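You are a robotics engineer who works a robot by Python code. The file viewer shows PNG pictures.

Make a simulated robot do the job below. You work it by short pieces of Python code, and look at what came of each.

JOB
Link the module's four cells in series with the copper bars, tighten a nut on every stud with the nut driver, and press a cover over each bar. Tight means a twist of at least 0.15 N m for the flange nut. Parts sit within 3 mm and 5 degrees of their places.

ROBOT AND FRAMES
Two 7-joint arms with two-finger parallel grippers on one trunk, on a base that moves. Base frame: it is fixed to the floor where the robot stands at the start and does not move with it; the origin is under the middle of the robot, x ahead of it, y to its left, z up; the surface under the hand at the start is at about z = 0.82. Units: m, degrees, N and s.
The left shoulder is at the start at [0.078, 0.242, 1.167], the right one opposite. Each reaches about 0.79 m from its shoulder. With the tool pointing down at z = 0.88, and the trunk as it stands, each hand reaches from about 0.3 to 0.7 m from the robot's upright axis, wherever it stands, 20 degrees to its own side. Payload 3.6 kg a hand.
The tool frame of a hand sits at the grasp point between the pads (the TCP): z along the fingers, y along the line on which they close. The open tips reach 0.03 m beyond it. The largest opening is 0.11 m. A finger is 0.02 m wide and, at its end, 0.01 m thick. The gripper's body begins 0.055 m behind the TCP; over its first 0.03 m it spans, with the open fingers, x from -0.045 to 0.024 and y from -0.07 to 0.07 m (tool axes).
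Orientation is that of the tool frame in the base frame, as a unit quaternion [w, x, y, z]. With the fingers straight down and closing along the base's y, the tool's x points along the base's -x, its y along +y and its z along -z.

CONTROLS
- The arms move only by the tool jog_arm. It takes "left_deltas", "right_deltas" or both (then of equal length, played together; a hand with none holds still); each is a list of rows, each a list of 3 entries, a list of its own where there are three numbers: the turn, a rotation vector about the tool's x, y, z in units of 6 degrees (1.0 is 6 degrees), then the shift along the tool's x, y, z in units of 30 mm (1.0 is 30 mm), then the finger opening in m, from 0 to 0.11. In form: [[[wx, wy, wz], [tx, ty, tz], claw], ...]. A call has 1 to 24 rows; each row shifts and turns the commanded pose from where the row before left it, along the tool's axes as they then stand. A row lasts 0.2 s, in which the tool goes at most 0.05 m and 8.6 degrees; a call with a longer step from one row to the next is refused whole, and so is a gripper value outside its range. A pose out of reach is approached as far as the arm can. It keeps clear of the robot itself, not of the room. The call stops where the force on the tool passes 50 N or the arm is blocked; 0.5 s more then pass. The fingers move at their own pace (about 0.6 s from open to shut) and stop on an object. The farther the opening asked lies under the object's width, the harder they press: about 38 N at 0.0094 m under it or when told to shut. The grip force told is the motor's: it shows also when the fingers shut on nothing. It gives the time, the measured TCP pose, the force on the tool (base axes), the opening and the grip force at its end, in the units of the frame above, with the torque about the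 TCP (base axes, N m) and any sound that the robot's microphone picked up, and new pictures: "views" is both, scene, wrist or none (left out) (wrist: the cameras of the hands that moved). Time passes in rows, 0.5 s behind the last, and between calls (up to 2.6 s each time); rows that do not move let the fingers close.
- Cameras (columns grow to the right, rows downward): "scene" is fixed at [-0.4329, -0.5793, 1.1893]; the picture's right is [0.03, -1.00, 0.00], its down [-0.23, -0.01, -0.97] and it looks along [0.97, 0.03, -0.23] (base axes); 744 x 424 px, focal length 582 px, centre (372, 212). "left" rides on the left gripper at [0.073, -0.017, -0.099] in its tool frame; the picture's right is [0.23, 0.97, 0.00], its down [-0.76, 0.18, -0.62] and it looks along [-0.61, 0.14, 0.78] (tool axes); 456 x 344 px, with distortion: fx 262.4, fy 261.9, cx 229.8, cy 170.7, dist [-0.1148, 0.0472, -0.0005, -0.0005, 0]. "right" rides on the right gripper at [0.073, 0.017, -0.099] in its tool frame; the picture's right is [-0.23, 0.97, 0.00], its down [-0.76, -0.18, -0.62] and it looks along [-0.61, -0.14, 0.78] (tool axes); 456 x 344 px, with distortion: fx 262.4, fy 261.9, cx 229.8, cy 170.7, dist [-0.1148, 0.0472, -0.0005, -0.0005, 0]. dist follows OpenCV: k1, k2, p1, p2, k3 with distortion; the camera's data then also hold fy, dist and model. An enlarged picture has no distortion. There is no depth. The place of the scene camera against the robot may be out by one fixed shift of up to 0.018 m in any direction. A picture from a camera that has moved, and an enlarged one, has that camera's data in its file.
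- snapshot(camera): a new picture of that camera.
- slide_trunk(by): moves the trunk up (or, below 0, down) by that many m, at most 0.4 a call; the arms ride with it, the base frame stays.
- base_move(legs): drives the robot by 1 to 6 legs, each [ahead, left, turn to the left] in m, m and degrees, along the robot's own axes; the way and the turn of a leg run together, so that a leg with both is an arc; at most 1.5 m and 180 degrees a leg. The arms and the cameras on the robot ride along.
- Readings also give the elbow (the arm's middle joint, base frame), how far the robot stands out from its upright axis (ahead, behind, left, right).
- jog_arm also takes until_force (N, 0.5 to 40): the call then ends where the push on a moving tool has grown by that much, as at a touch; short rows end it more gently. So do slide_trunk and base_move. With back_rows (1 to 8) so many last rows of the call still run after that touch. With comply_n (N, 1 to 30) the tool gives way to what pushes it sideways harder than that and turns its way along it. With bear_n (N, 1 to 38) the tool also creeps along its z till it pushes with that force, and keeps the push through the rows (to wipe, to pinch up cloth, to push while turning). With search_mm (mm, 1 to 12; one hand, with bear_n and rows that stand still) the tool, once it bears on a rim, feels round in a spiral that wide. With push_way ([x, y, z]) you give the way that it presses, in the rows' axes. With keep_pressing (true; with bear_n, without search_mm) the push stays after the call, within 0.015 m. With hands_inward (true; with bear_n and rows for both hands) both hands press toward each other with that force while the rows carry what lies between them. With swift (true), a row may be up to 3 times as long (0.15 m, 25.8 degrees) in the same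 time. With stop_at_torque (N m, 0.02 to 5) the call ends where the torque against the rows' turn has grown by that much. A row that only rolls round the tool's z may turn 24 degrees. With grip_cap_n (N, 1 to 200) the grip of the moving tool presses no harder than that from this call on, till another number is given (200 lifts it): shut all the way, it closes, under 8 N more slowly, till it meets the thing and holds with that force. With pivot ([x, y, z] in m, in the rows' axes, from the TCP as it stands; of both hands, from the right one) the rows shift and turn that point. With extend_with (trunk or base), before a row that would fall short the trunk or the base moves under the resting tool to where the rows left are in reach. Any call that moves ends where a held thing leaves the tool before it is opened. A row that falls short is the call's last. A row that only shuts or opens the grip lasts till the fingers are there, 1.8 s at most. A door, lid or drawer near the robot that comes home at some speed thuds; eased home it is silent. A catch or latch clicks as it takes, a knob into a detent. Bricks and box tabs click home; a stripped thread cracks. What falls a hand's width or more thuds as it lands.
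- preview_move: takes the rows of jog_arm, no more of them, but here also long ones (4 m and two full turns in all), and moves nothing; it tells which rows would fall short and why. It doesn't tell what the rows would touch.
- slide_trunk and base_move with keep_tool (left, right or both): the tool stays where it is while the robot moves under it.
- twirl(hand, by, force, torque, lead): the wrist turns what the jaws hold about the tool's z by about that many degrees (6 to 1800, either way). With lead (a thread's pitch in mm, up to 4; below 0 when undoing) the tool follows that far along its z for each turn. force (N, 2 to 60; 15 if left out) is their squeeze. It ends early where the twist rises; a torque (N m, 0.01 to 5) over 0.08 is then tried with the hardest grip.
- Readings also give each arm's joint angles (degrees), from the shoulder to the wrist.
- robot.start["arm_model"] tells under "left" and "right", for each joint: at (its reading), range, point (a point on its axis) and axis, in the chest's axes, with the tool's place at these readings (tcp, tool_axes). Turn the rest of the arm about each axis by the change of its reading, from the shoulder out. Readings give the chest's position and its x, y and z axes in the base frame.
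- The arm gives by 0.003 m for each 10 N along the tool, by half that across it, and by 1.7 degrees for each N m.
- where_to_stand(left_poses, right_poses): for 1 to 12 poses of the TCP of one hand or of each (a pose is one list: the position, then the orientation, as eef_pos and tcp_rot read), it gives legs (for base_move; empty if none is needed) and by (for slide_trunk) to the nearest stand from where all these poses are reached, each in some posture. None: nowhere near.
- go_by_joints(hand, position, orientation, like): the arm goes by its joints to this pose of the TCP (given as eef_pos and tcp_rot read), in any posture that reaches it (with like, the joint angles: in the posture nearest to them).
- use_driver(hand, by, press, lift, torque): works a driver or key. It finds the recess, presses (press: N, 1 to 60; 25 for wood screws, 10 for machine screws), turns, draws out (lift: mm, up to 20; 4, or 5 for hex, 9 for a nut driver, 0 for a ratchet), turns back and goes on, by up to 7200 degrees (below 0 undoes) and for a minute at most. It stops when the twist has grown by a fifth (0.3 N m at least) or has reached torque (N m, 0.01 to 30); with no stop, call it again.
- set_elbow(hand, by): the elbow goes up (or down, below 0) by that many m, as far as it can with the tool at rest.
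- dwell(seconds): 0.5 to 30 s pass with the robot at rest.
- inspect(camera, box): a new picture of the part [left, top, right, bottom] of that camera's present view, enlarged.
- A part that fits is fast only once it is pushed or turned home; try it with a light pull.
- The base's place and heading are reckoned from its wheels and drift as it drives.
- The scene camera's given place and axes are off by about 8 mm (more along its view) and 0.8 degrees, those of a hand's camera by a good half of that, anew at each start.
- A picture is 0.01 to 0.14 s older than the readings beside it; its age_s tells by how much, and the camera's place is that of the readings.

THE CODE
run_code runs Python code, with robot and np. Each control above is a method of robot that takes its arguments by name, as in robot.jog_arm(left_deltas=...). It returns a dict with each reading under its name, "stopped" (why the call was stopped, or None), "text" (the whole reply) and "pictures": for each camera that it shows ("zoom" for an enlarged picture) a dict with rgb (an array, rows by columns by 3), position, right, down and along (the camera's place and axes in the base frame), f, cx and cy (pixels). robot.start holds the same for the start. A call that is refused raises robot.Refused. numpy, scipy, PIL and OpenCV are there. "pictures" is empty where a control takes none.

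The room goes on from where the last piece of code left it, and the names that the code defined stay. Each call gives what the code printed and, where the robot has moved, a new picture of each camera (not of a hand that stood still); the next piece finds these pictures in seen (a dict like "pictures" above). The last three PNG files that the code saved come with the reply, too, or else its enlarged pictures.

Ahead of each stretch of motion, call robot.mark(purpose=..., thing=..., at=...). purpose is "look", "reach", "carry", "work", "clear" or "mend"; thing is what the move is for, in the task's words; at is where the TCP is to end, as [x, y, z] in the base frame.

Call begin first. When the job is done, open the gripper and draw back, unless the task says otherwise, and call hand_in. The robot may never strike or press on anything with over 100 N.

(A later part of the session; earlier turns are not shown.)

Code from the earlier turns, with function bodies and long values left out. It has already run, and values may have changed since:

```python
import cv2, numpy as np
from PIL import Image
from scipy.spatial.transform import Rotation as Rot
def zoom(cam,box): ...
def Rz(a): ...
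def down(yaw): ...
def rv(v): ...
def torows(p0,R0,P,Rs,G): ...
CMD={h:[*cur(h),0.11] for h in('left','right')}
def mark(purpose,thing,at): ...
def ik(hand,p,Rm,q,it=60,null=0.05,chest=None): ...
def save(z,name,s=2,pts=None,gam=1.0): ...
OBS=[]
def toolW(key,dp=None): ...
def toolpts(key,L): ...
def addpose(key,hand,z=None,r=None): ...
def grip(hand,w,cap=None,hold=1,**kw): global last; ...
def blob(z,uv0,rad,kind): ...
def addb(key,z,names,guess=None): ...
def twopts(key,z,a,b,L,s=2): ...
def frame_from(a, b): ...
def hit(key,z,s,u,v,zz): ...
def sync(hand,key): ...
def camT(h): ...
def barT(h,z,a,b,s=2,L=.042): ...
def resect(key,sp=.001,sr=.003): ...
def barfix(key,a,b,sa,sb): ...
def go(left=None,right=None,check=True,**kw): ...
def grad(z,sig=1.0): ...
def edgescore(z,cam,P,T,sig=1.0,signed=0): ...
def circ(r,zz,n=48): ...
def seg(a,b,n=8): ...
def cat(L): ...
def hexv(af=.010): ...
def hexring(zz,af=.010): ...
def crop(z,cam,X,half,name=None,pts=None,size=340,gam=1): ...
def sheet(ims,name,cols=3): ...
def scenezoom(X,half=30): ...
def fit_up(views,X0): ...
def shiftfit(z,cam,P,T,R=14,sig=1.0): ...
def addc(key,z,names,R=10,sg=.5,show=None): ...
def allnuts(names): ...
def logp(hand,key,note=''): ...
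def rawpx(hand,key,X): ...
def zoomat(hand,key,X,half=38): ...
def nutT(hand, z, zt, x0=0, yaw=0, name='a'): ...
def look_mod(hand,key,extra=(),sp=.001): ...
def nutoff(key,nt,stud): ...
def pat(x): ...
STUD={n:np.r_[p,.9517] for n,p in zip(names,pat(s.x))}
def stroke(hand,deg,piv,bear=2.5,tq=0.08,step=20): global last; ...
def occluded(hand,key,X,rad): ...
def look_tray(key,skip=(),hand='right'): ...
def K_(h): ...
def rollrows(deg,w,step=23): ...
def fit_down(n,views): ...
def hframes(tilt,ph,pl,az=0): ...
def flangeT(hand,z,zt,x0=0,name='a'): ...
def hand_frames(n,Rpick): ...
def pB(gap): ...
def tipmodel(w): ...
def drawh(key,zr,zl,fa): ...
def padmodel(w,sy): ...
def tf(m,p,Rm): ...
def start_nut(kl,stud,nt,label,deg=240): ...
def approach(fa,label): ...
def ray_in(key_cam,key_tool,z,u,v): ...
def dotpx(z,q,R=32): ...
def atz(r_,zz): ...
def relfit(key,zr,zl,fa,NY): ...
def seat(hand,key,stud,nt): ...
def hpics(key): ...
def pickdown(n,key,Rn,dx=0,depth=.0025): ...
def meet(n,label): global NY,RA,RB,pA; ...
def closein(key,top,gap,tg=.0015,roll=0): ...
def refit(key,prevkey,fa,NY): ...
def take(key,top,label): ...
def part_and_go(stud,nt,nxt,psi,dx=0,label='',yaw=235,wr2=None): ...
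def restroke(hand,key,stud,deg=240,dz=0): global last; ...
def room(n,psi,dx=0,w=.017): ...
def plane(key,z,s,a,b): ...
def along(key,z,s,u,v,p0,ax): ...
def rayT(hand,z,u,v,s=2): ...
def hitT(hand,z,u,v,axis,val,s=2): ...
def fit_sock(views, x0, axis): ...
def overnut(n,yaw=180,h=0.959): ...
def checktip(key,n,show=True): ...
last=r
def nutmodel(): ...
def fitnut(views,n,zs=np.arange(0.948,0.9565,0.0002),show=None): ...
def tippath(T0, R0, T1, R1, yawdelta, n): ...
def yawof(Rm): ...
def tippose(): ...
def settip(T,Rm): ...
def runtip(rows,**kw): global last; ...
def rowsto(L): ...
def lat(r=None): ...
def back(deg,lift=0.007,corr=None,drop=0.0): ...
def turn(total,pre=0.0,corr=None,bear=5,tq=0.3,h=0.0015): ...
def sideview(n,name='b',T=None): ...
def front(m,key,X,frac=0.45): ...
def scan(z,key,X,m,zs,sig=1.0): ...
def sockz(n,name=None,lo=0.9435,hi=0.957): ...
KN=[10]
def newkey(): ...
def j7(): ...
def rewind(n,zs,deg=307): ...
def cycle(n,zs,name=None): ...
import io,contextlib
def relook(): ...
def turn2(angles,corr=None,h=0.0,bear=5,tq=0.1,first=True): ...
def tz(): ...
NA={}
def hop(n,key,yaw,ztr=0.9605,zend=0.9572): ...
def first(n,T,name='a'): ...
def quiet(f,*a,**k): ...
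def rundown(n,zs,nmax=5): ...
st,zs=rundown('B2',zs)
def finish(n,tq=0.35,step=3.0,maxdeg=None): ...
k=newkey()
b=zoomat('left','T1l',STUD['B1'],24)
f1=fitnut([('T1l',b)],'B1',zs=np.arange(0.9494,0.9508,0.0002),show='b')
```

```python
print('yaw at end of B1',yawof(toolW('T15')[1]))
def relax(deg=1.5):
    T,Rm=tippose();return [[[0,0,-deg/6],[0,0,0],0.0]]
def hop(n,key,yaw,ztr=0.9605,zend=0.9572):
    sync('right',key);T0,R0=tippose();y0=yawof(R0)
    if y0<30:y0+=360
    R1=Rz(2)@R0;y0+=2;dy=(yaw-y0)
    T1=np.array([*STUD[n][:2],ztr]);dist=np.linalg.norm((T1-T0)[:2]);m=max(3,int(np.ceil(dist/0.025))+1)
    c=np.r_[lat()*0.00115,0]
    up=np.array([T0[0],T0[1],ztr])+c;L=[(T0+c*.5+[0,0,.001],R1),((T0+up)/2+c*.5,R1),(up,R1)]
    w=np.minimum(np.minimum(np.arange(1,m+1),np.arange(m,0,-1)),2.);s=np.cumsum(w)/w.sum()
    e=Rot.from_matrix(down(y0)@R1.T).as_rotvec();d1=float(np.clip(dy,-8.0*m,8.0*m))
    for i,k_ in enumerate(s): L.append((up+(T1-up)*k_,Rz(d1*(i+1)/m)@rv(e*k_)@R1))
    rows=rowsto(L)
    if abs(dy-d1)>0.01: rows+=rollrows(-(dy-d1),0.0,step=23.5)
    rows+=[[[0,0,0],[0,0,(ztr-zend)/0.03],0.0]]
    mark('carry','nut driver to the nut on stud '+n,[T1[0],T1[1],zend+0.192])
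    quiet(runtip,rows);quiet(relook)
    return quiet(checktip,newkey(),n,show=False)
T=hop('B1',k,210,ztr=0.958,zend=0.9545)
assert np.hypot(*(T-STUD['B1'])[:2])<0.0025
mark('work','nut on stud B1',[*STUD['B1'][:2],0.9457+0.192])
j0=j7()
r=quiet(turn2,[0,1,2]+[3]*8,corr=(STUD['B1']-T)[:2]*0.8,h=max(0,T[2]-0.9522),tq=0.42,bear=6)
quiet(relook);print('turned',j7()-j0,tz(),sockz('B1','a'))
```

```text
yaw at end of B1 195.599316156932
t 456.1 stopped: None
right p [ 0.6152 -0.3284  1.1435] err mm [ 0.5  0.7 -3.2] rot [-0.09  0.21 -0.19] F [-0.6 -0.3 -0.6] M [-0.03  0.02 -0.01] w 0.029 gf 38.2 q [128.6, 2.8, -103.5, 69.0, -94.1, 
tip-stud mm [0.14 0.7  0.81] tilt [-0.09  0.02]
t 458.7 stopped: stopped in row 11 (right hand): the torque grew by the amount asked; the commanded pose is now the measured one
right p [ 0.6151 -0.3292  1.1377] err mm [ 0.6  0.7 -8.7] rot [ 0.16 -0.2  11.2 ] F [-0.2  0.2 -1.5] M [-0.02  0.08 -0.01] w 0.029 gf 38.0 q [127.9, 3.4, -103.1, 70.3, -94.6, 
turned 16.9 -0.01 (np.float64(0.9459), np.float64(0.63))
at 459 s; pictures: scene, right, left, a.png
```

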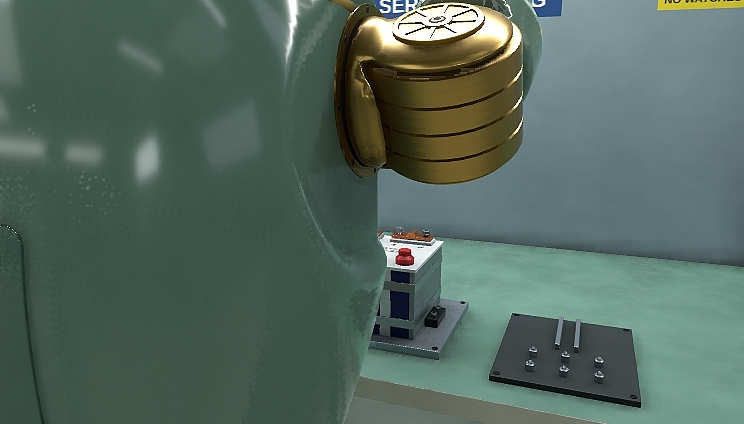

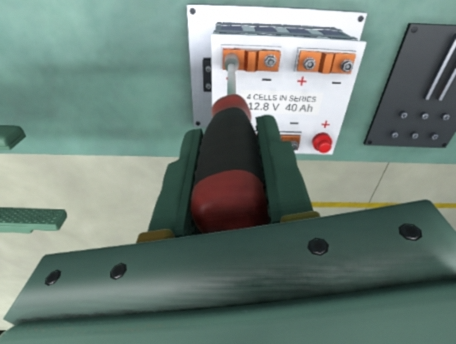

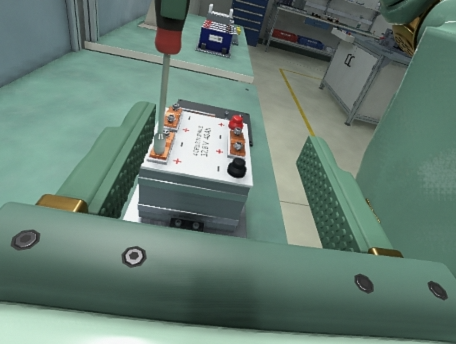

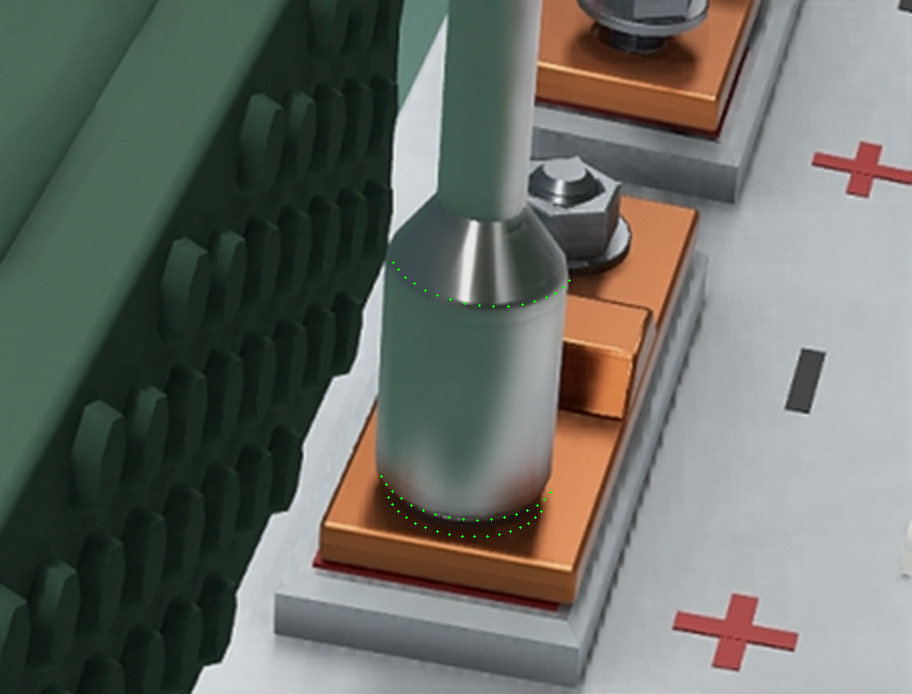

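```python
k=newkey();T=quiet(checktip,k,'B1',show=False)
T=hop('B3',k,360)
print(j7())
assert np.hypot(*(T-STUD['B3'])[:2])<0.0025
r,zs=quiet(first,'B3',T);print(j7(),zs)
assert not r['stopped'] and zs<0.9495
st,zs=rundown('B3',zs);print(st,zs)
```

```text
tip-stud mm [ 0.39  0.32 -5.66] tilt [0.1  0.12]
t 462.2 stopped: None
right p [ 0.6132 -0.4123  1.1486] err mm [-0.3  0.8 -0.8] rot [-0.34 -0.06  0.01] F [-0.2 -0.2 -0.3] M [-0.02  0.02 -0.01] w 0.029 gf 38.3 q [132.3, 16.7, -107.2, 81.8, -92.7,
tip-stud mm [-0.16 -1.28  5.03] tilt [ 0.06 -0.24]
-155.3
t 466.7 stopped: None
right p [ 0.6131 -0.4125  1.1403] err mm [-0.5 -0.1 -7.9] rot [ 0.01 -0.26 -0.24] F [ 0.4 -0.7  3.9] M [-0.15 -0.07  0.02] w 0.029 gf 38.2 q [125.1, 18.5, -97.6, 82.9, -104.3,
164.3 0.94835
t 470.7 stopped: None
right p [ 0.6136 -0.4134  1.1456] err mm [-0.4  0.5 -2.8] rot [-0.11 -0.12 -0.01] F [-0.5 -0.8 -0.9] M [ 0.01 -0.02 -0.01] w 0.029 gf 37.9 q [131.8, 17.1, -106.7, 82.3, -93.2,
tip-stud mm [ 0.3  -1.11  2.98] tilt [ 0.1  -0.03]
t 475.2 stopped: None
right p [ 0.6146 -0.4123  1.1403] err mm [ 1.   1.1 -7.9] rot [-0.26 -0.02 -0.52] F [-0.9 -1.1  4.3] M [-0.04  0.07 -0.02] w 0.029 gf 38.3 q [124.6, 18.2, -97.1, 82.3, -105.2,
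>>> turned 306 j7 163.6 socket z (np.float64(0.94725), np.float64(0.63)) tz -0.02
t 479.1 stopped: None
right p [ 0.613 -0.413  1.147] err mm [-0.2  0.3 -0.3] rot [0.11 0.01 0.06] F [ 0.6  0.8 -0.7] M [ 0.01 -0.01 -0.02] w 0.029 gf 38.3 q [131.7, 17.0, -106.5, 81.9, -93.3, 108.0
tip-stud mm [ 0.52 -0.58  3.25] tilt [0.14 0.02]
t 483.5 stopped: None
right p [ 0.6132 -0.414   1.1385] err mm [ 0.6 -0.9 -7.3] rot [ 0.17 -0.3  -0.32] F [ 0.8 -0.2  3.2] M [-0.02 -0.03  0.  ] w 0.029 gf 38.1 q [123.9, 18.9, -96.0, 83.1, -106.1,
>>> turned 307 j7 164.0 socket z (np.float64(0.9466), np.float64(0.64)) tz 0.0
t 487.3 stopped: None
right p [ 0.6144 -0.4125  1.1464] err mm [ 0.6  0.6 -0.2] rot [ 0.13 -0.22 -0.21] F [ 0.5 -0.  -1.2] M [-0.02 -0.01  0.01] w 0.029 gf 37.4 q [131.5, 17.1, -106.3, 82.1, -93.4,
tip-stud mm [-0.06 -0.15  2.08] tilt [0.06 0.04]
t 491.9 stopped: None
right p [ 0.6131 -0.413   1.1381] err mm [-0.5  0.4 -7.5] rot [-0.13 -0.47 -0.4 ] F [-0.  -0.5  4.9] M [ 0.01 -0.05  0.04] w 0.029 gf 37.8 q [123.6, 18.7, -95.7, 83.2, -106.8,
>>> turned 307 j7 163.9 socket z (np.float64(0.94555), np.float64(0.65)) tz 0.04
t 495.8 stopped: None
right p [ 0.6123 -0.4129  1.1437] err mm [-1.6  0.  -1.9] rot [ 0.24 -0.1   0.07] F [ 1.3  0.3 -0.8] M [-0.02 -0.05 -0.01] w 0.029 gf 38.4 q [131.3, 17.3, -106.3, 82.4, -93.5,
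tip-stud mm [ 0.06 -0.27  1.04] tilt [0.08 0.09]
t 498.9 stopped: stopped in row 13 (right hand): the torque grew by the amount asked; the commanded pose is now the measured one
right p [ 0.6149 -0.4126  1.1382] err mm [ 1.2  0.5 -6.4] rot [  0.3   -0.2  157.73] F [ 1.   0.1 -1.4] M [ 0.03 -0.08  0.  ] w 0.029 gf 37.8 q [128.3, 17.9, -102.9, 82.6, -97
>>> turned 149 j7 6.4 socket z (np.float64(0.94575), np.float64(0.65)) tz 0.0
twist 0.94575
at 499 s; pictures: scene, right, left, a.png
```

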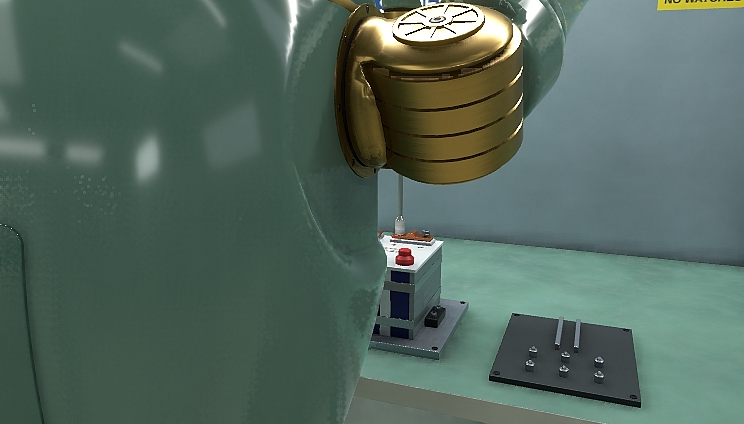

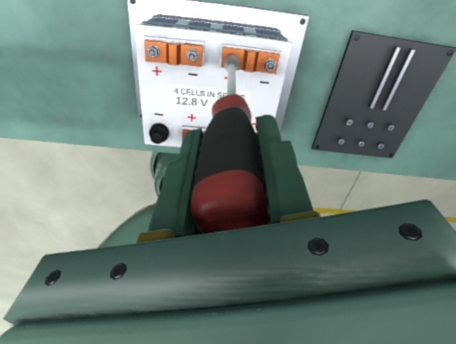

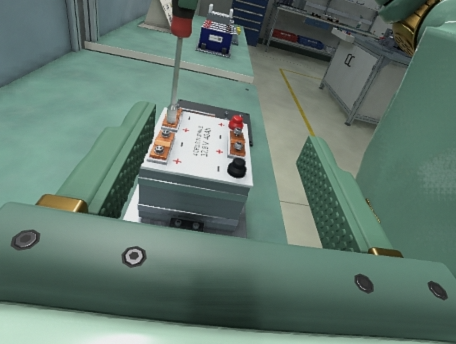

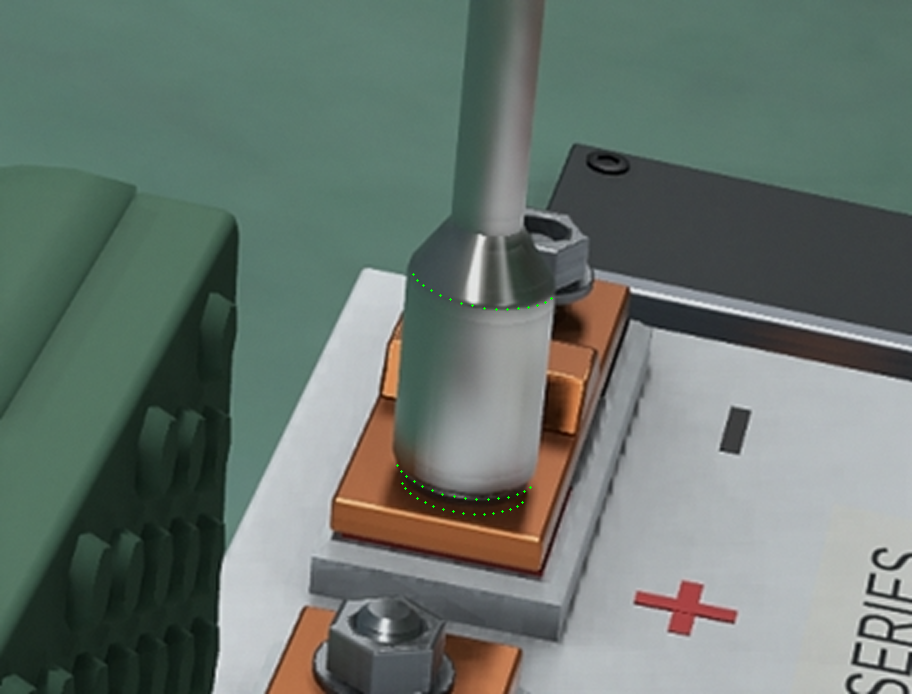

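```python
r=finish('B3',tq=0.42,step=3.5)
k=newkey();T=quiet(checktip,k,'B3',show=False)
c=zoomat('right',k,(STUD['B3']+STUD['B4'])/2,50);save(c,'b',2)
```

```text
t 505.9 stopped: None
right p [ 0.6133 -0.4135  1.1371] err mm [-1.1 -0.7 -1.1] rot [-0.18 -0.55  0.83] F [-0.1  0.2  3.6] M [-0.06 -0.07  0.37] w 0.029 gf 38.3 q [126.5, 18.4, -100.0, 83.2, -101.5
>>> finish turned 76.2 j7 82.6 tz before/after 0.0 0.37 z (np.float64(0.9456), np.float64(0.64))
tip-stud mm [ 0.9  -0.12 -6.08] tilt [0.15 0.04]
at 506 s; pictures: scene, right, a.png, b.png
```

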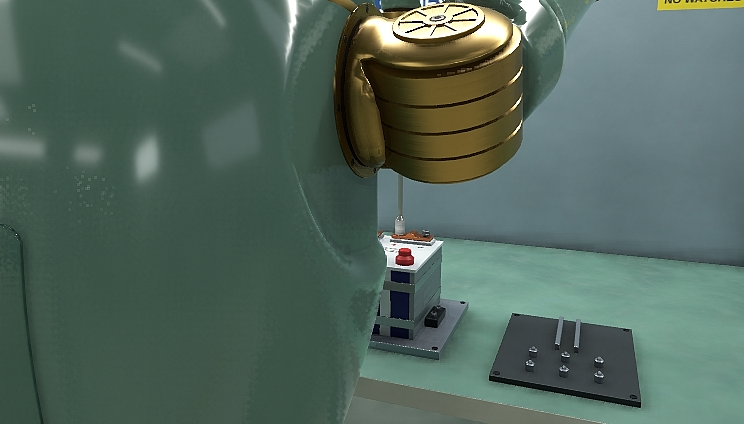

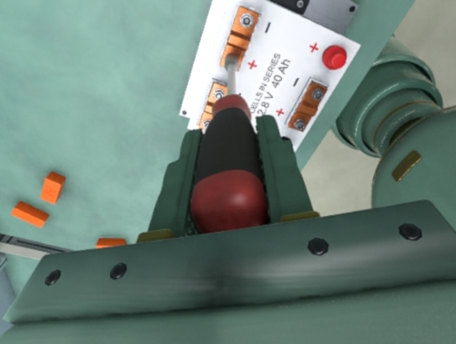

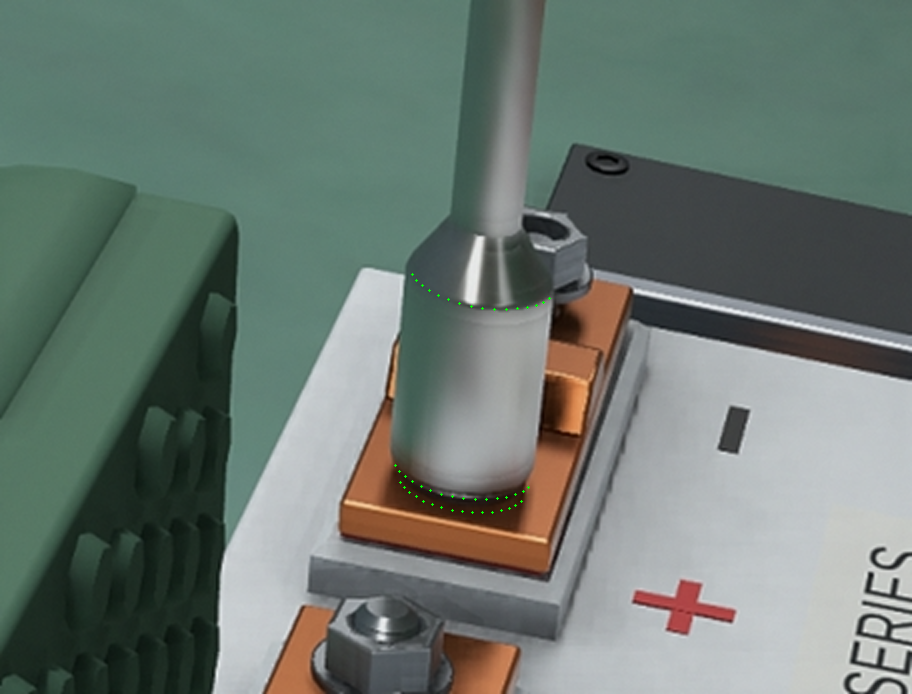

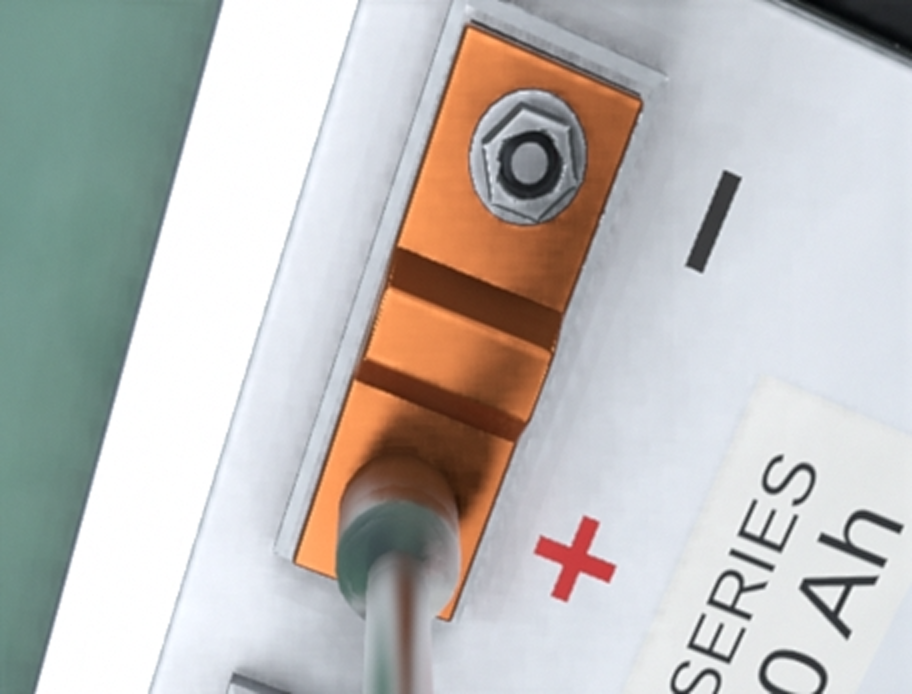

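```python
CV={}
CV['B3']=(k,zoom('right',[0,160,100,236]))
save(CV['B3'][1],'b',2)
T=hop('B4',k,330)
print(j7())
assert np.hypot(*(T-STUD['B4'])[:2])<0.0025
r,zs=quiet(first,'B4',T);print(j7(),zs)
assert not r['stopped'] and zs<0.9495
st,zs=rundown('B4',zs);print(st,zs)
```

```text
t 509.6 stopped: None
right p [ 0.6148 -0.4556  1.1466] err mm [ 1.3 -0.5 -2.8] rot [ 0.15  0.33 -0.9 ] F [ 0.7  0.2 -0.7] M [-0.   -0.02  0.02] w 0.029 gf 38.6 q [132.5, 23.4, -107.6, 85.5, -94.4,
tip-stud mm [-1.35  0.26  4.32] tilt [-0.25  0.12]
-127.6
t 513.8 stopped: None
right p [ 0.6125 -0.4557  1.1407] err mm [-1.7  0.  -7.8] rot [-0.25 -0.27 -1.31] F [ 0.9 -1.   3.7] M [-0.06 -0.06  0.01] w 0.029 gf 38.2 q [123.3, 25.2, -94.9, 86.9, -109.4,
163.8 0.9483
t 517.6 stopped: None
right p [ 0.6143 -0.4541  1.146 ] err mm [ 0.5  1.5 -2.3] rot [-0.13  0.34 -0.69] F [ 0.5  0.1 -1.9] M [-0.02  0.    0.03] w 0.029 gf 37.7 q [132.4, 23.0, -107.7, 85.3, -94.5,
tip-stud mm [-0.46  0.47  3.24] tilt [-0.2  -0.04]
t 522.1 stopped: None
right p [ 0.6152 -0.4558  1.14  ] err mm [ 1.3  0.4 -7.9] rot [-0.01  0.26 -1.07] F [-0.3 -1.   2.9] M [-0.04  0.1   0.  ] w 0.029 gf 38.0 q [122.4, 25.3, -93.9, 86.4, -110.4,
>>> turned 306 j7 162.6 socket z (np.float64(0.9477), np.float64(0.59)) tz 0.0
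t 526.0 stopped: None
right p [ 0.6144 -0.4546  1.145 ] err mm [ 1.6  0.8 -2.7] rot [-0.   -0.   -0.79] F [ 0.2 -0.3 -1.5] M [-0.01 -0.    0.  ] w 0.029 gf 38.3 q [132.2, 23.4, -107.4, 85.8, -94.8,
tip-stud mm [0.32 0.18 2.62] tilt [0.03 0.02]
t 530.5 stopped: None
right p [ 0.6134 -0.4562  1.1386] err mm [ 1.1 -0.3 -8.7] rot [ 0.37 -0.19 -1.  ] F [-0.   0.1  3.9] M [-0.02 -0.01  0.05] w 0.029 gf 37.9 q [121.8, 25.8, -93.0, 87.0, -111.1,
>>> turned 305 j7 162.5 socket z (np.float64(0.9471), np.float64(0.58)) tz 0.05
t 534.3 stopped: None
right p [ 0.6157 -0.4541  1.1454] err mm [ 2.3  1.1 -1.7] rot [-0.13  0.34 -0.83] F [-0.  -0.5 -0.6] M [ 0.   -0.01 -0.01] w 0.029 gf 37.6 q [132.1, 23.2, -107.4, 85.4, -94.9,
tip-stud mm [ 0.02 -0.1   2.21] tilt [-0.18 -0.05]
t 538.8 stopped: None
right p [ 0.6128 -0.4538  1.1389] err mm [-0.4  1.8 -7.6] rot [-0.17  0.3  -1.28] F [ 1.  -1.8  4.2] M [-0.16 -0.03 -0.03] w 0.029 gf 38.3 q [121.6, 25.0, -93.0, 86.1, -111.7,
>>> turned 306 j7 162.2 socket z (np.float64(0.94605), np.float64(0.6)) tz -0.03
t 542.6 stopped: None
right p [ 0.6137 -0.4557  1.144 ] err mm [ 0.1  0.4 -2.1] rot [-0.    0.11 -0.78] F [ 0.8 -0.2 -1.2] M [-0.01  0.03 -0.03] w 0.029 gf 38.1 q [132.1, 23.5, -107.2, 85.9, -95.0,
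tip-stud mm [-0.64 -0.28  1.47] tilt [-0.09  0.05]
t 546.7 stopped: stopped in row 18 (right hand): the torque grew by the amount asked; the commanded pose is now the measured one
right p [ 0.6156 -0.4553  1.1373] err mm [ 1.7  1.  -7.8] rot [ 0.15  0.22 54.31] F [-0.6  0.4 -1.6] M [-0.03  0.03  0.01] w 0.029 gf 37.8 q [124.3, 25.0, -96.9, 86.2, -106.9,
>>> turned 250 j7 107.6 socket z (np.float64(0.94585), np.float64(0.61)) tz 0.01
twist 0.94585
at 547 s; pictures: scene, right, left, b.png, a.png
```

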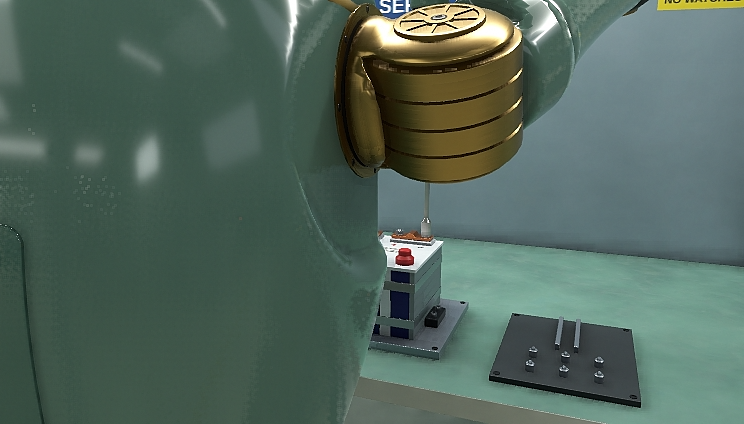

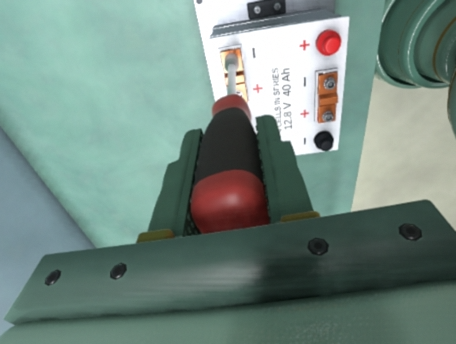

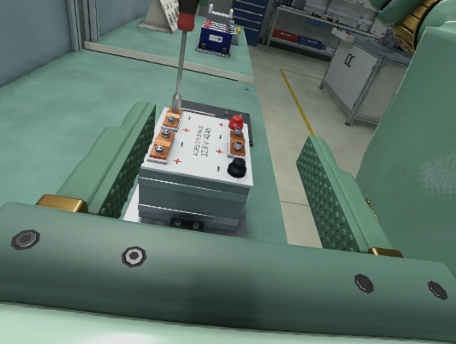

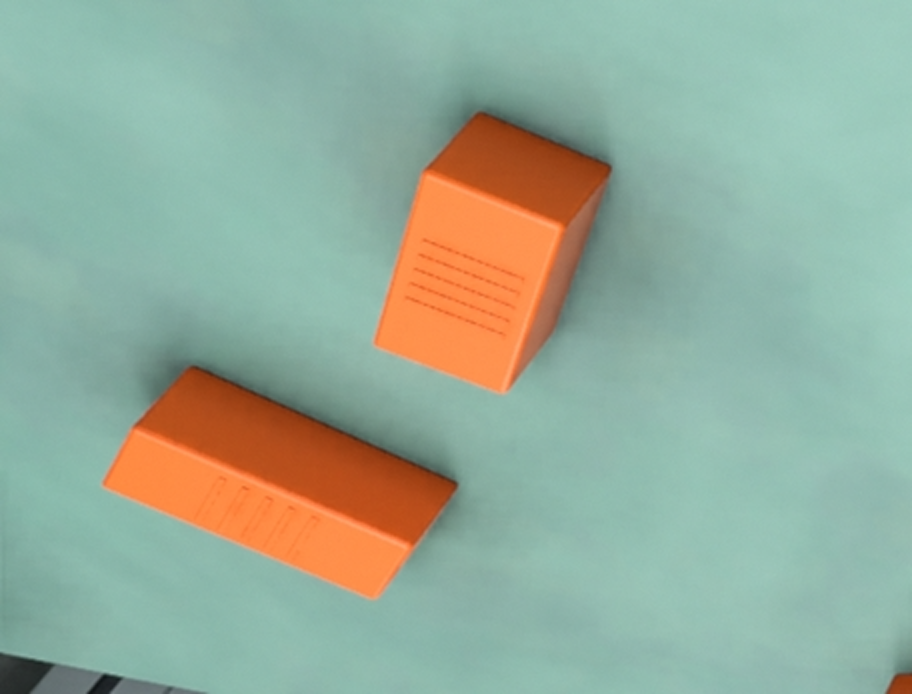

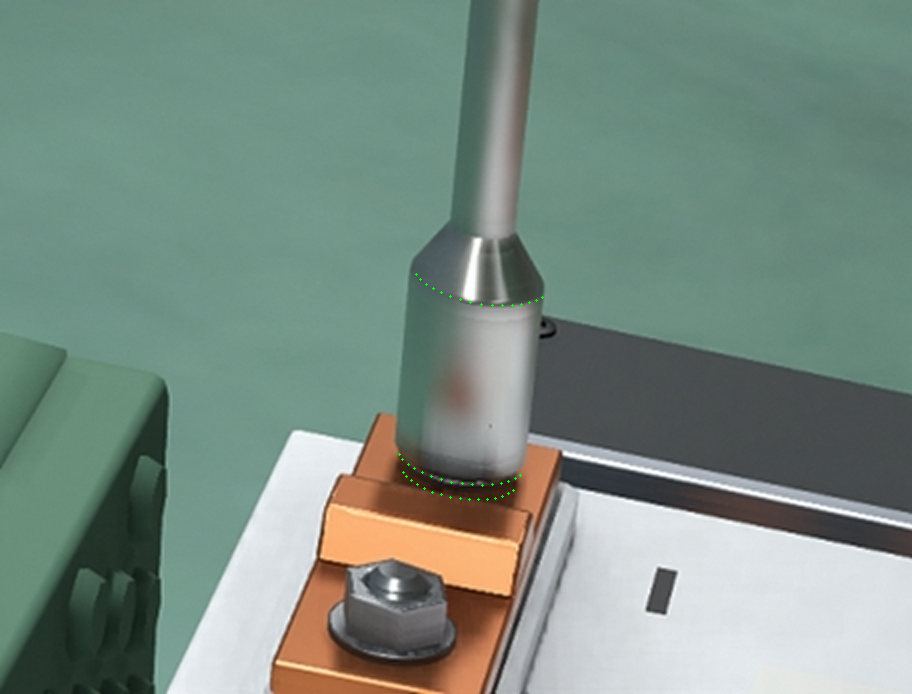

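```python
k0=newkey();T=quiet(checktip,k0,'B4',show=False)
ims=[]
for n in ['F-','F+']:
    views=[(k0,zoomat('right',k0,STUD[n],30)),('T1l',zoomat('left','T1l',STUD[n],30))]
    NA[n]=fitnut(views,n,zs=np.arange(0.9528,0.9552,0.0002),show='tmp');print(n,NA[n]);ims.append(np.array(Image.open('tmp.png')))
Image.fromarray(np.vstack(ims)).save('b.png')
r=finish('B4',tq=0.42,step=3.5)
```

```text
tip-stud mm [ 0.7  -0.12 -5.93] tilt [-0.32  0.02]
F- (np.float64(0.9536), np.float64(25.5), np.float64(1.32))
F+ (np.float64(0.9536), np.float64(22.5), np.float64(1.3))
t 552.3 stopped: None
right p [ 0.6144 -0.455   1.1375] err mm [-1.  -0.1  0.2] rot [-0.39 -0.05  1.  ] F [-1.  -1.6  5.9] M [-0.03  0.02  0.33] w 0.029 gf 38.7 q [121.2, 25.1, -92.6, 86.3, -112.3,
>>> finish turned 56.3 j7 163.9 tz before/after 0.01 0.33 z (np.float64(0.9455), np.float64(0.61))
at 552 s; pictures: scene, right, left, tmp.png, b.png, a.png
```

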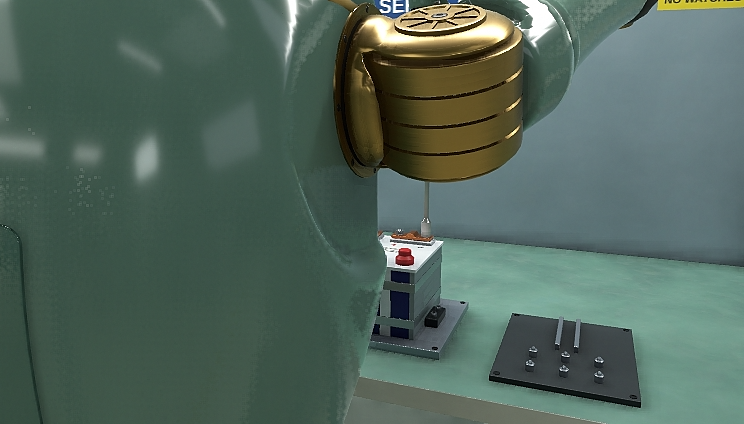

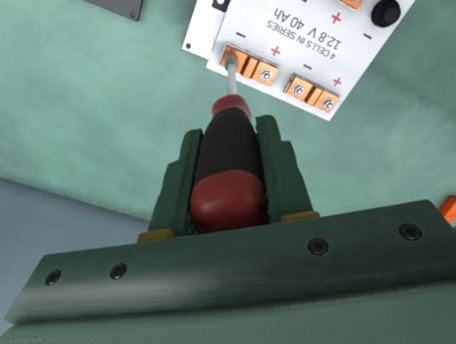

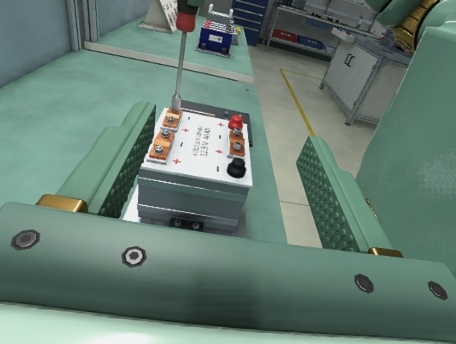

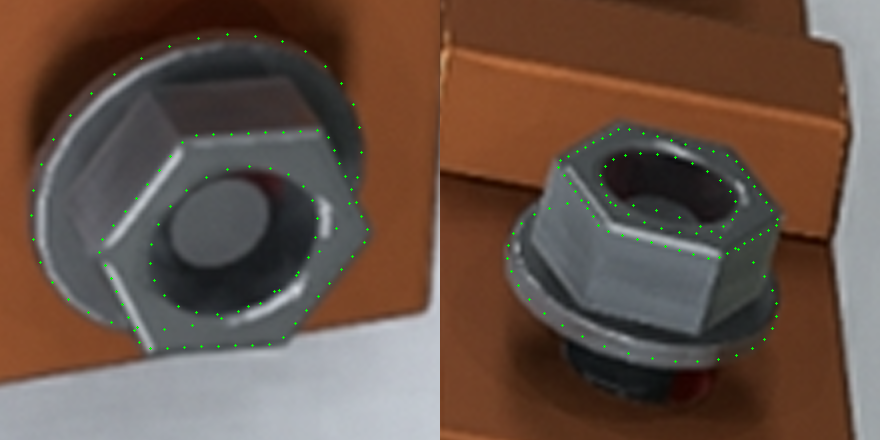

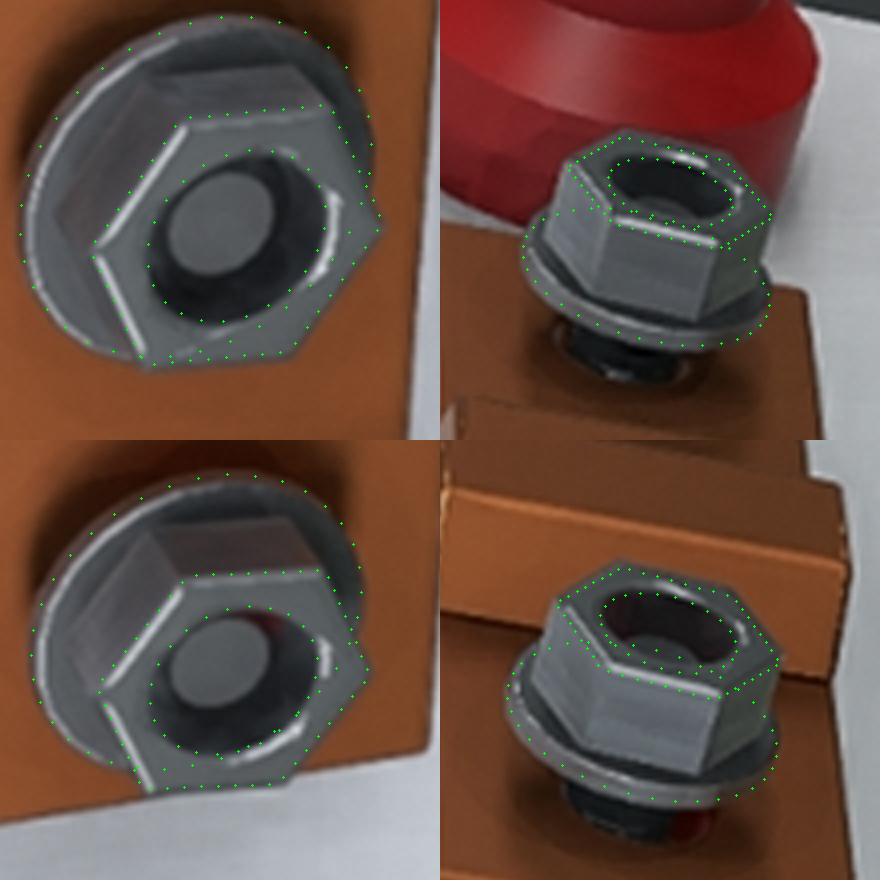

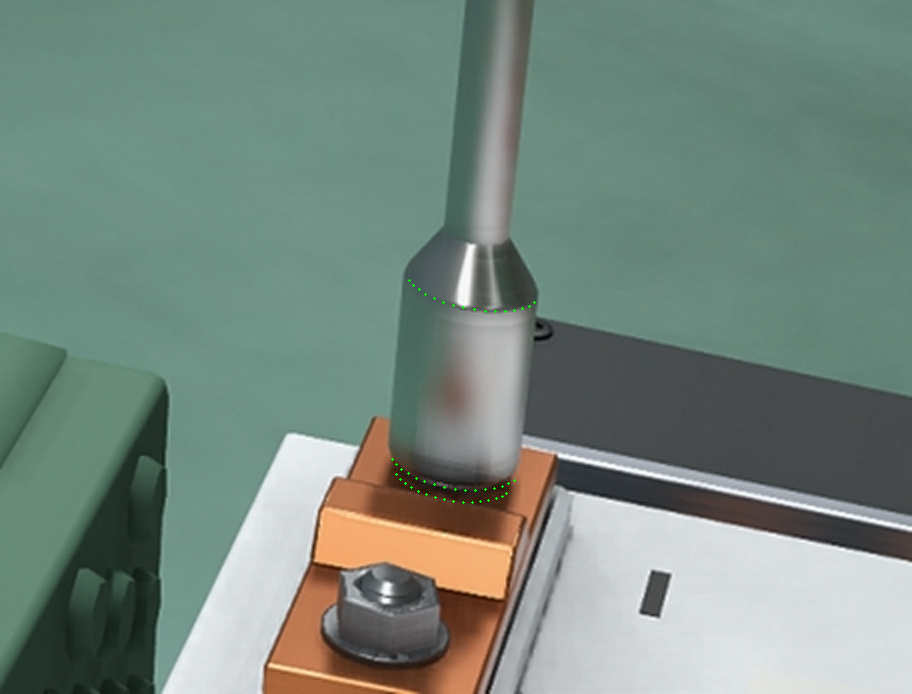

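```python
k=newkey();T=quiet(checktip,k,'B4',show=False);print(yawof(toolW(k)[1]))
q=np.array(last['right_joint angles'])
for n in ['F-','F+']:
    q2,e,P_=ik('right',np.array([*STUD[n][:2],1.145]),down(yawof(toolW(k)[1])+20),q,null=0.0);print(n,q2.round(0),e,'j7+yaw',q2[6]+yawof(toolW(k)[1])+20)
    p0,R0=CMD['right'][:2]
    rows=torows(p0,R0,[p0+[0,0,.015],np.array([*STUD[n][:2],1.15])],[R0,Rz(24)@R0],[0,0])+rollrows(-290,0.0,step=40)
    print(robot.preview_move(right_deltas=rows)['text'])
```

```text
tip-stud mm [ 0.25 -0.59 -6.1 ] tilt [-0.28 -0.21]
35.8292961530413
F- [ 122.   25.  -85.  107. -107.  121.  167.] 4.279588979633536e-16 j7+yaw 222.4237835090618
every row is in reach
F+ [ 121.   18.  -84.  102. -108.  120.  169.] 4.644331436736521e-16 j7+yaw 225.17263856902446
every row is in reach
at 552 s; pictures: scene, 1542_zoom.png, 1543_zoom.png, 1544_zoom.png
```

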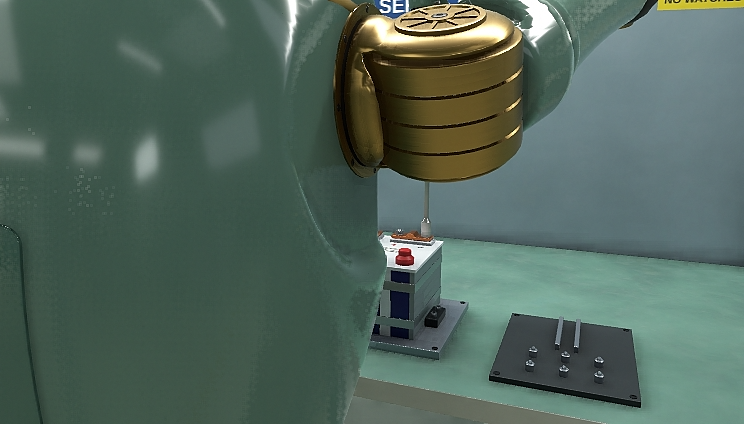

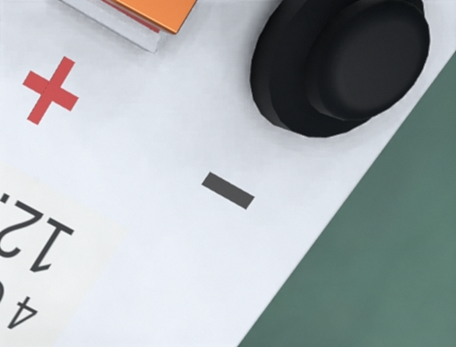

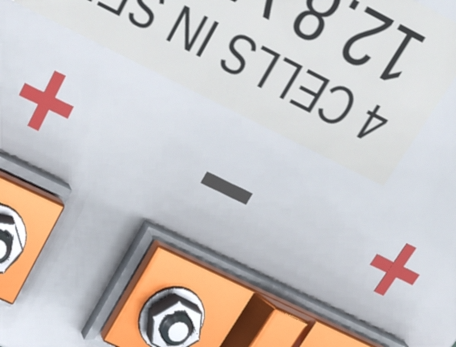

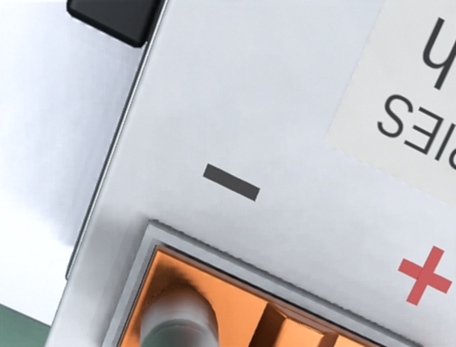

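```python
T=hop('F-',k,385.0)
print(j7(),len([o for o in OBS if o[0]=='T%d'%KN[0]]))
assert np.hypot(*(T-STUD['F-'])[:2])<0.0025
r,zs=quiet(first,'F-',T);print(j7(),zs)
assert not r['stopped'] and zs<0.9495
st,zs=rundown('F-',zs);print(st,zs)
```

```text
t 557.4 stopped: None
right p [ 0.5086 -0.411   1.1461] err mm [ 1.2  1.6 -3.3] rot [ 0.04 -0.11 -0.71] F [-0.7  0.4 -0.8] M [ 0.05 -0.03  0.02] w 0.029 gf 37.4 q [132.3, 25.1, -96.5, 107.2, -93.8,
tip-stud mm [0.95 1.51 3.66] tilt [0.07 0.19]
-159.2 5
t 562.0 stopped: None
right p [ 0.506  -0.4124  1.1397] err mm [-0.6  1.7 -9.6] rot [ 0.05 -0.41 -1.06] F [-0.3 -0.6  4.9] M [-0.16 -0.11 -0.01] w 0.029 gf 38.3 q [119.9, 25.6, -82.9, 108.5, -109.6
162.2 0.9484
t 565.9 stopped: None
right p [ 0.5067 -0.413   1.1476] err mm [-1.4  0.5 -0.8] rot [ 0.28 -0.17 -0.81] F [-0.9 -0.1 -0.9] M [-0.01 -0.    0.  ] w 0.029 gf 38.1 q [132.0, 25.6, -95.9, 107.6, -94.3,
tip-stud mm [0.14 0.06 4.4 ] tilt [0.07 0.23]
t 570.3 stopped: None
right p [ 0.5069 -0.4124  1.1413] err mm [-1.   1.5 -5.6] rot [-0.28 -0.38 -1.22] F [ 0.  -0.3  0.7] M [-0.11 -0.01  0.02] w 0.029 gf 37.7 q [119.6, 25.3, -82.4, 108.3, -110.4
>>> turned 305 j7 162.1 socket z (np.float64(0.94905), np.float64(0.69)) tz 0.02
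odd 0.94905
at 570 s; pictures: scene, right, left, a.png
```

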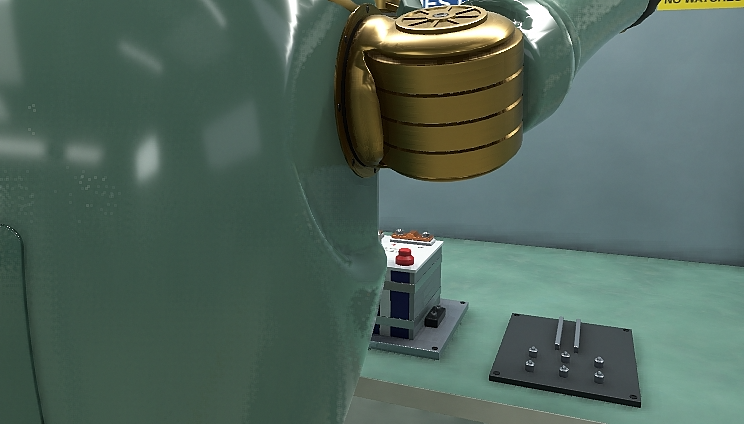

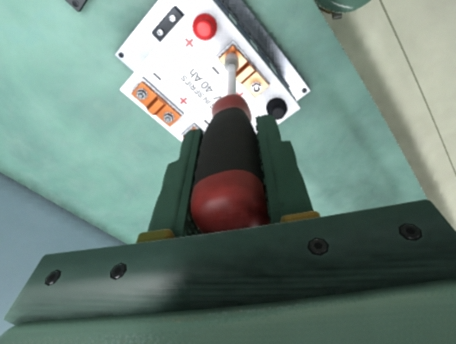

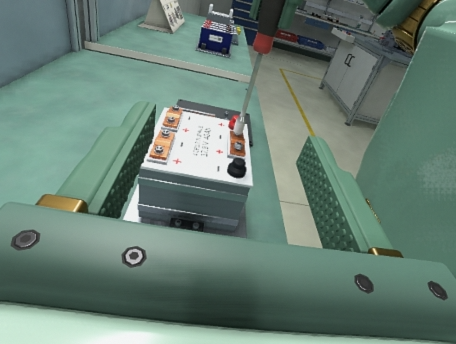

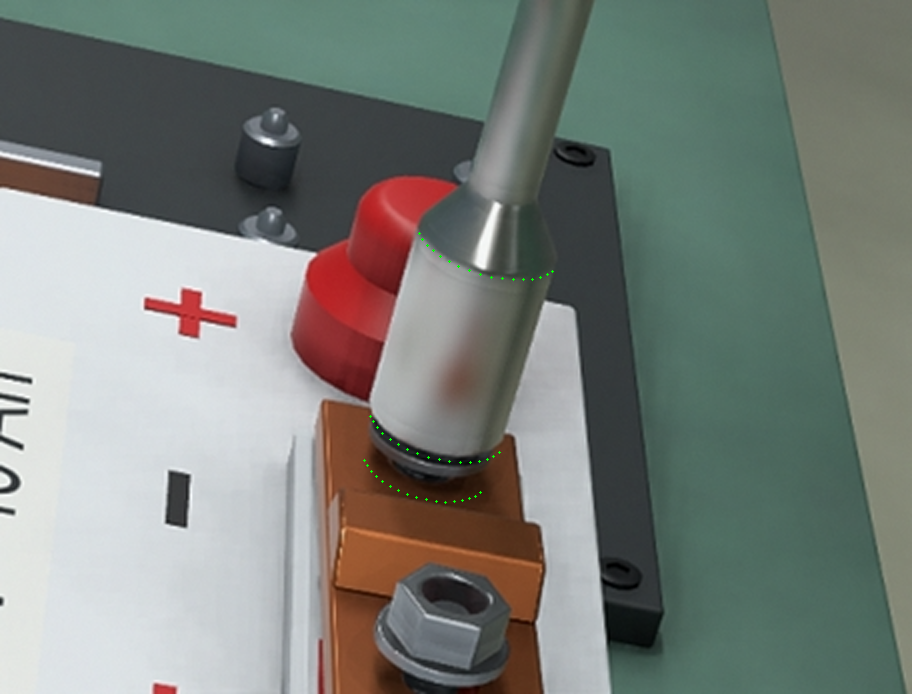

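```python
def rundown(n,zs,nmax=5,zn=None):
    zn=zs if zn is None else zn
    for i in range(nmax):
        Tn,Rn=tippose();settip(np.array([*STUD[n][:2],zs]),Rn)
        quiet(back,307,lift=0.0078-(zs-zn));T=quiet(checktip,newkey(),n,show=False)
        assert np.hypot(*(T-STUD[n])[:2])<0.0025
        j0=j7()
        r=quiet(turn,min(310,164-j7()),corr=(STUD[n]-T)[:2]*0.8,tq=0.12,h=max(0.0,T[2]-zn-0.0062))
        quiet(relook);z2=sockz(n,'a');print('>>> turned',round(j7()-j0),'j7',j7(),'socket z',z2,'tz',tz())
        if r['stopped']: return 'twist',z2[0]
        if not(-0.0013<z2[0]-zn<-0.0003): return 'odd',z2[0]
        zs=zn=z2[0]
    return 'more',zs
st,zs=rundown('F-',zs,zn=0.9476);print(st,zs)
```

```text
t 574.2 stopped: None
right p [ 0.5084 -0.4122  1.1472] err mm [ 1.   1.  -0.4] rot [ 0.22  0.05 -0.82] F [-0.4 -0.7 -1.2] M [ 0.02  0.02 -0.01] w 0.029 gf 38.0 q [131.8, 25.6, -95.9, 107.4, -94.4,
tip-stud mm [ 0.51 -0.32  3.92] tilt [0.01 0.14]
t 578.7 stopped: None
right p [ 0.5092 -0.4122  1.1396] err mm [ 2.2  1.1 -6.2] rot [-0.24  0.1  -0.86] F [ 0.  -1.4  3.5] M [-0.17 -0.    0.04] w 0.029 gf 37.7 q [118.6, 25.1, -81.9, 108.0, -111.4
>>> turned 304 j7 161.4 socket z (np.float64(0.9468), np.float64(0.71)) tz 0.04
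t 582.6 stopped: None
right p [ 0.5064 -0.412   1.1451] err mm [-1.   1.6 -1.7] rot [-0.08 -0.14 -0.72] F [-0.2 -0.5 -0.6] M [ 0.    0.   -0.02] w 0.029 gf 38.0 q [131.7, 25.4, -95.8, 107.8, -94.7,
tip-stud mm [-1.03 -0.92  2.05] tilt [-0.05 -0.02]
t 587.0 stopped: None
right p [ 0.5082 -0.412   1.1379] err mm [ 0.   1.2 -8.2] rot [-0.09 -0.07 -1.16] F [ 0.1 -1.6  3.9] M [-0.14  0.08  0.02] w 0.029 gf 37.8 q [118.4, 25.3, -81.7, 108.3, -111.5
>>> turned 304 j7 161.4 socket z (np.float64(0.946), np.float64(0.71)) tz 0.02
t 590.9 stopped: None
right p [ 0.5073 -0.4122  1.1441] err mm [ 0.3  1.2 -1.9] rot [ 0.14 -0.08 -0.67] F [ 0.6  0.7 -1.3] M [ 0.04 -0.04  0.02] w 0.029 gf 38.2 q [131.6, 25.5, -95.9, 107.9, -94.7,
tip-stud mm [-0.46 -1.2   1.13] tilt [ 0.06 -0.01]
t 595.2 stopped: stopped in row 18 (right hand): the torque grew by the amount asked; the commanded pose is now the measured one
right p [ 0.5064 -0.4138  1.1379] err mm [-0.8 -1.  -7.5] rot [-0.28 -0.4  49.01] F [-0.4  0.5 -0.9] M [ 0.01 -0.05  0.  ] w 0.029 gf 37.7 q [121.4, 25.7, -85.0, 108.9, -107.5
>>> turned 256 j7 113.0 socket z (np.float64(0.94555), np.float64(0.66)) tz 0.0
twist 0.94555
at 595 s; pictures: scene, right, a.png
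```

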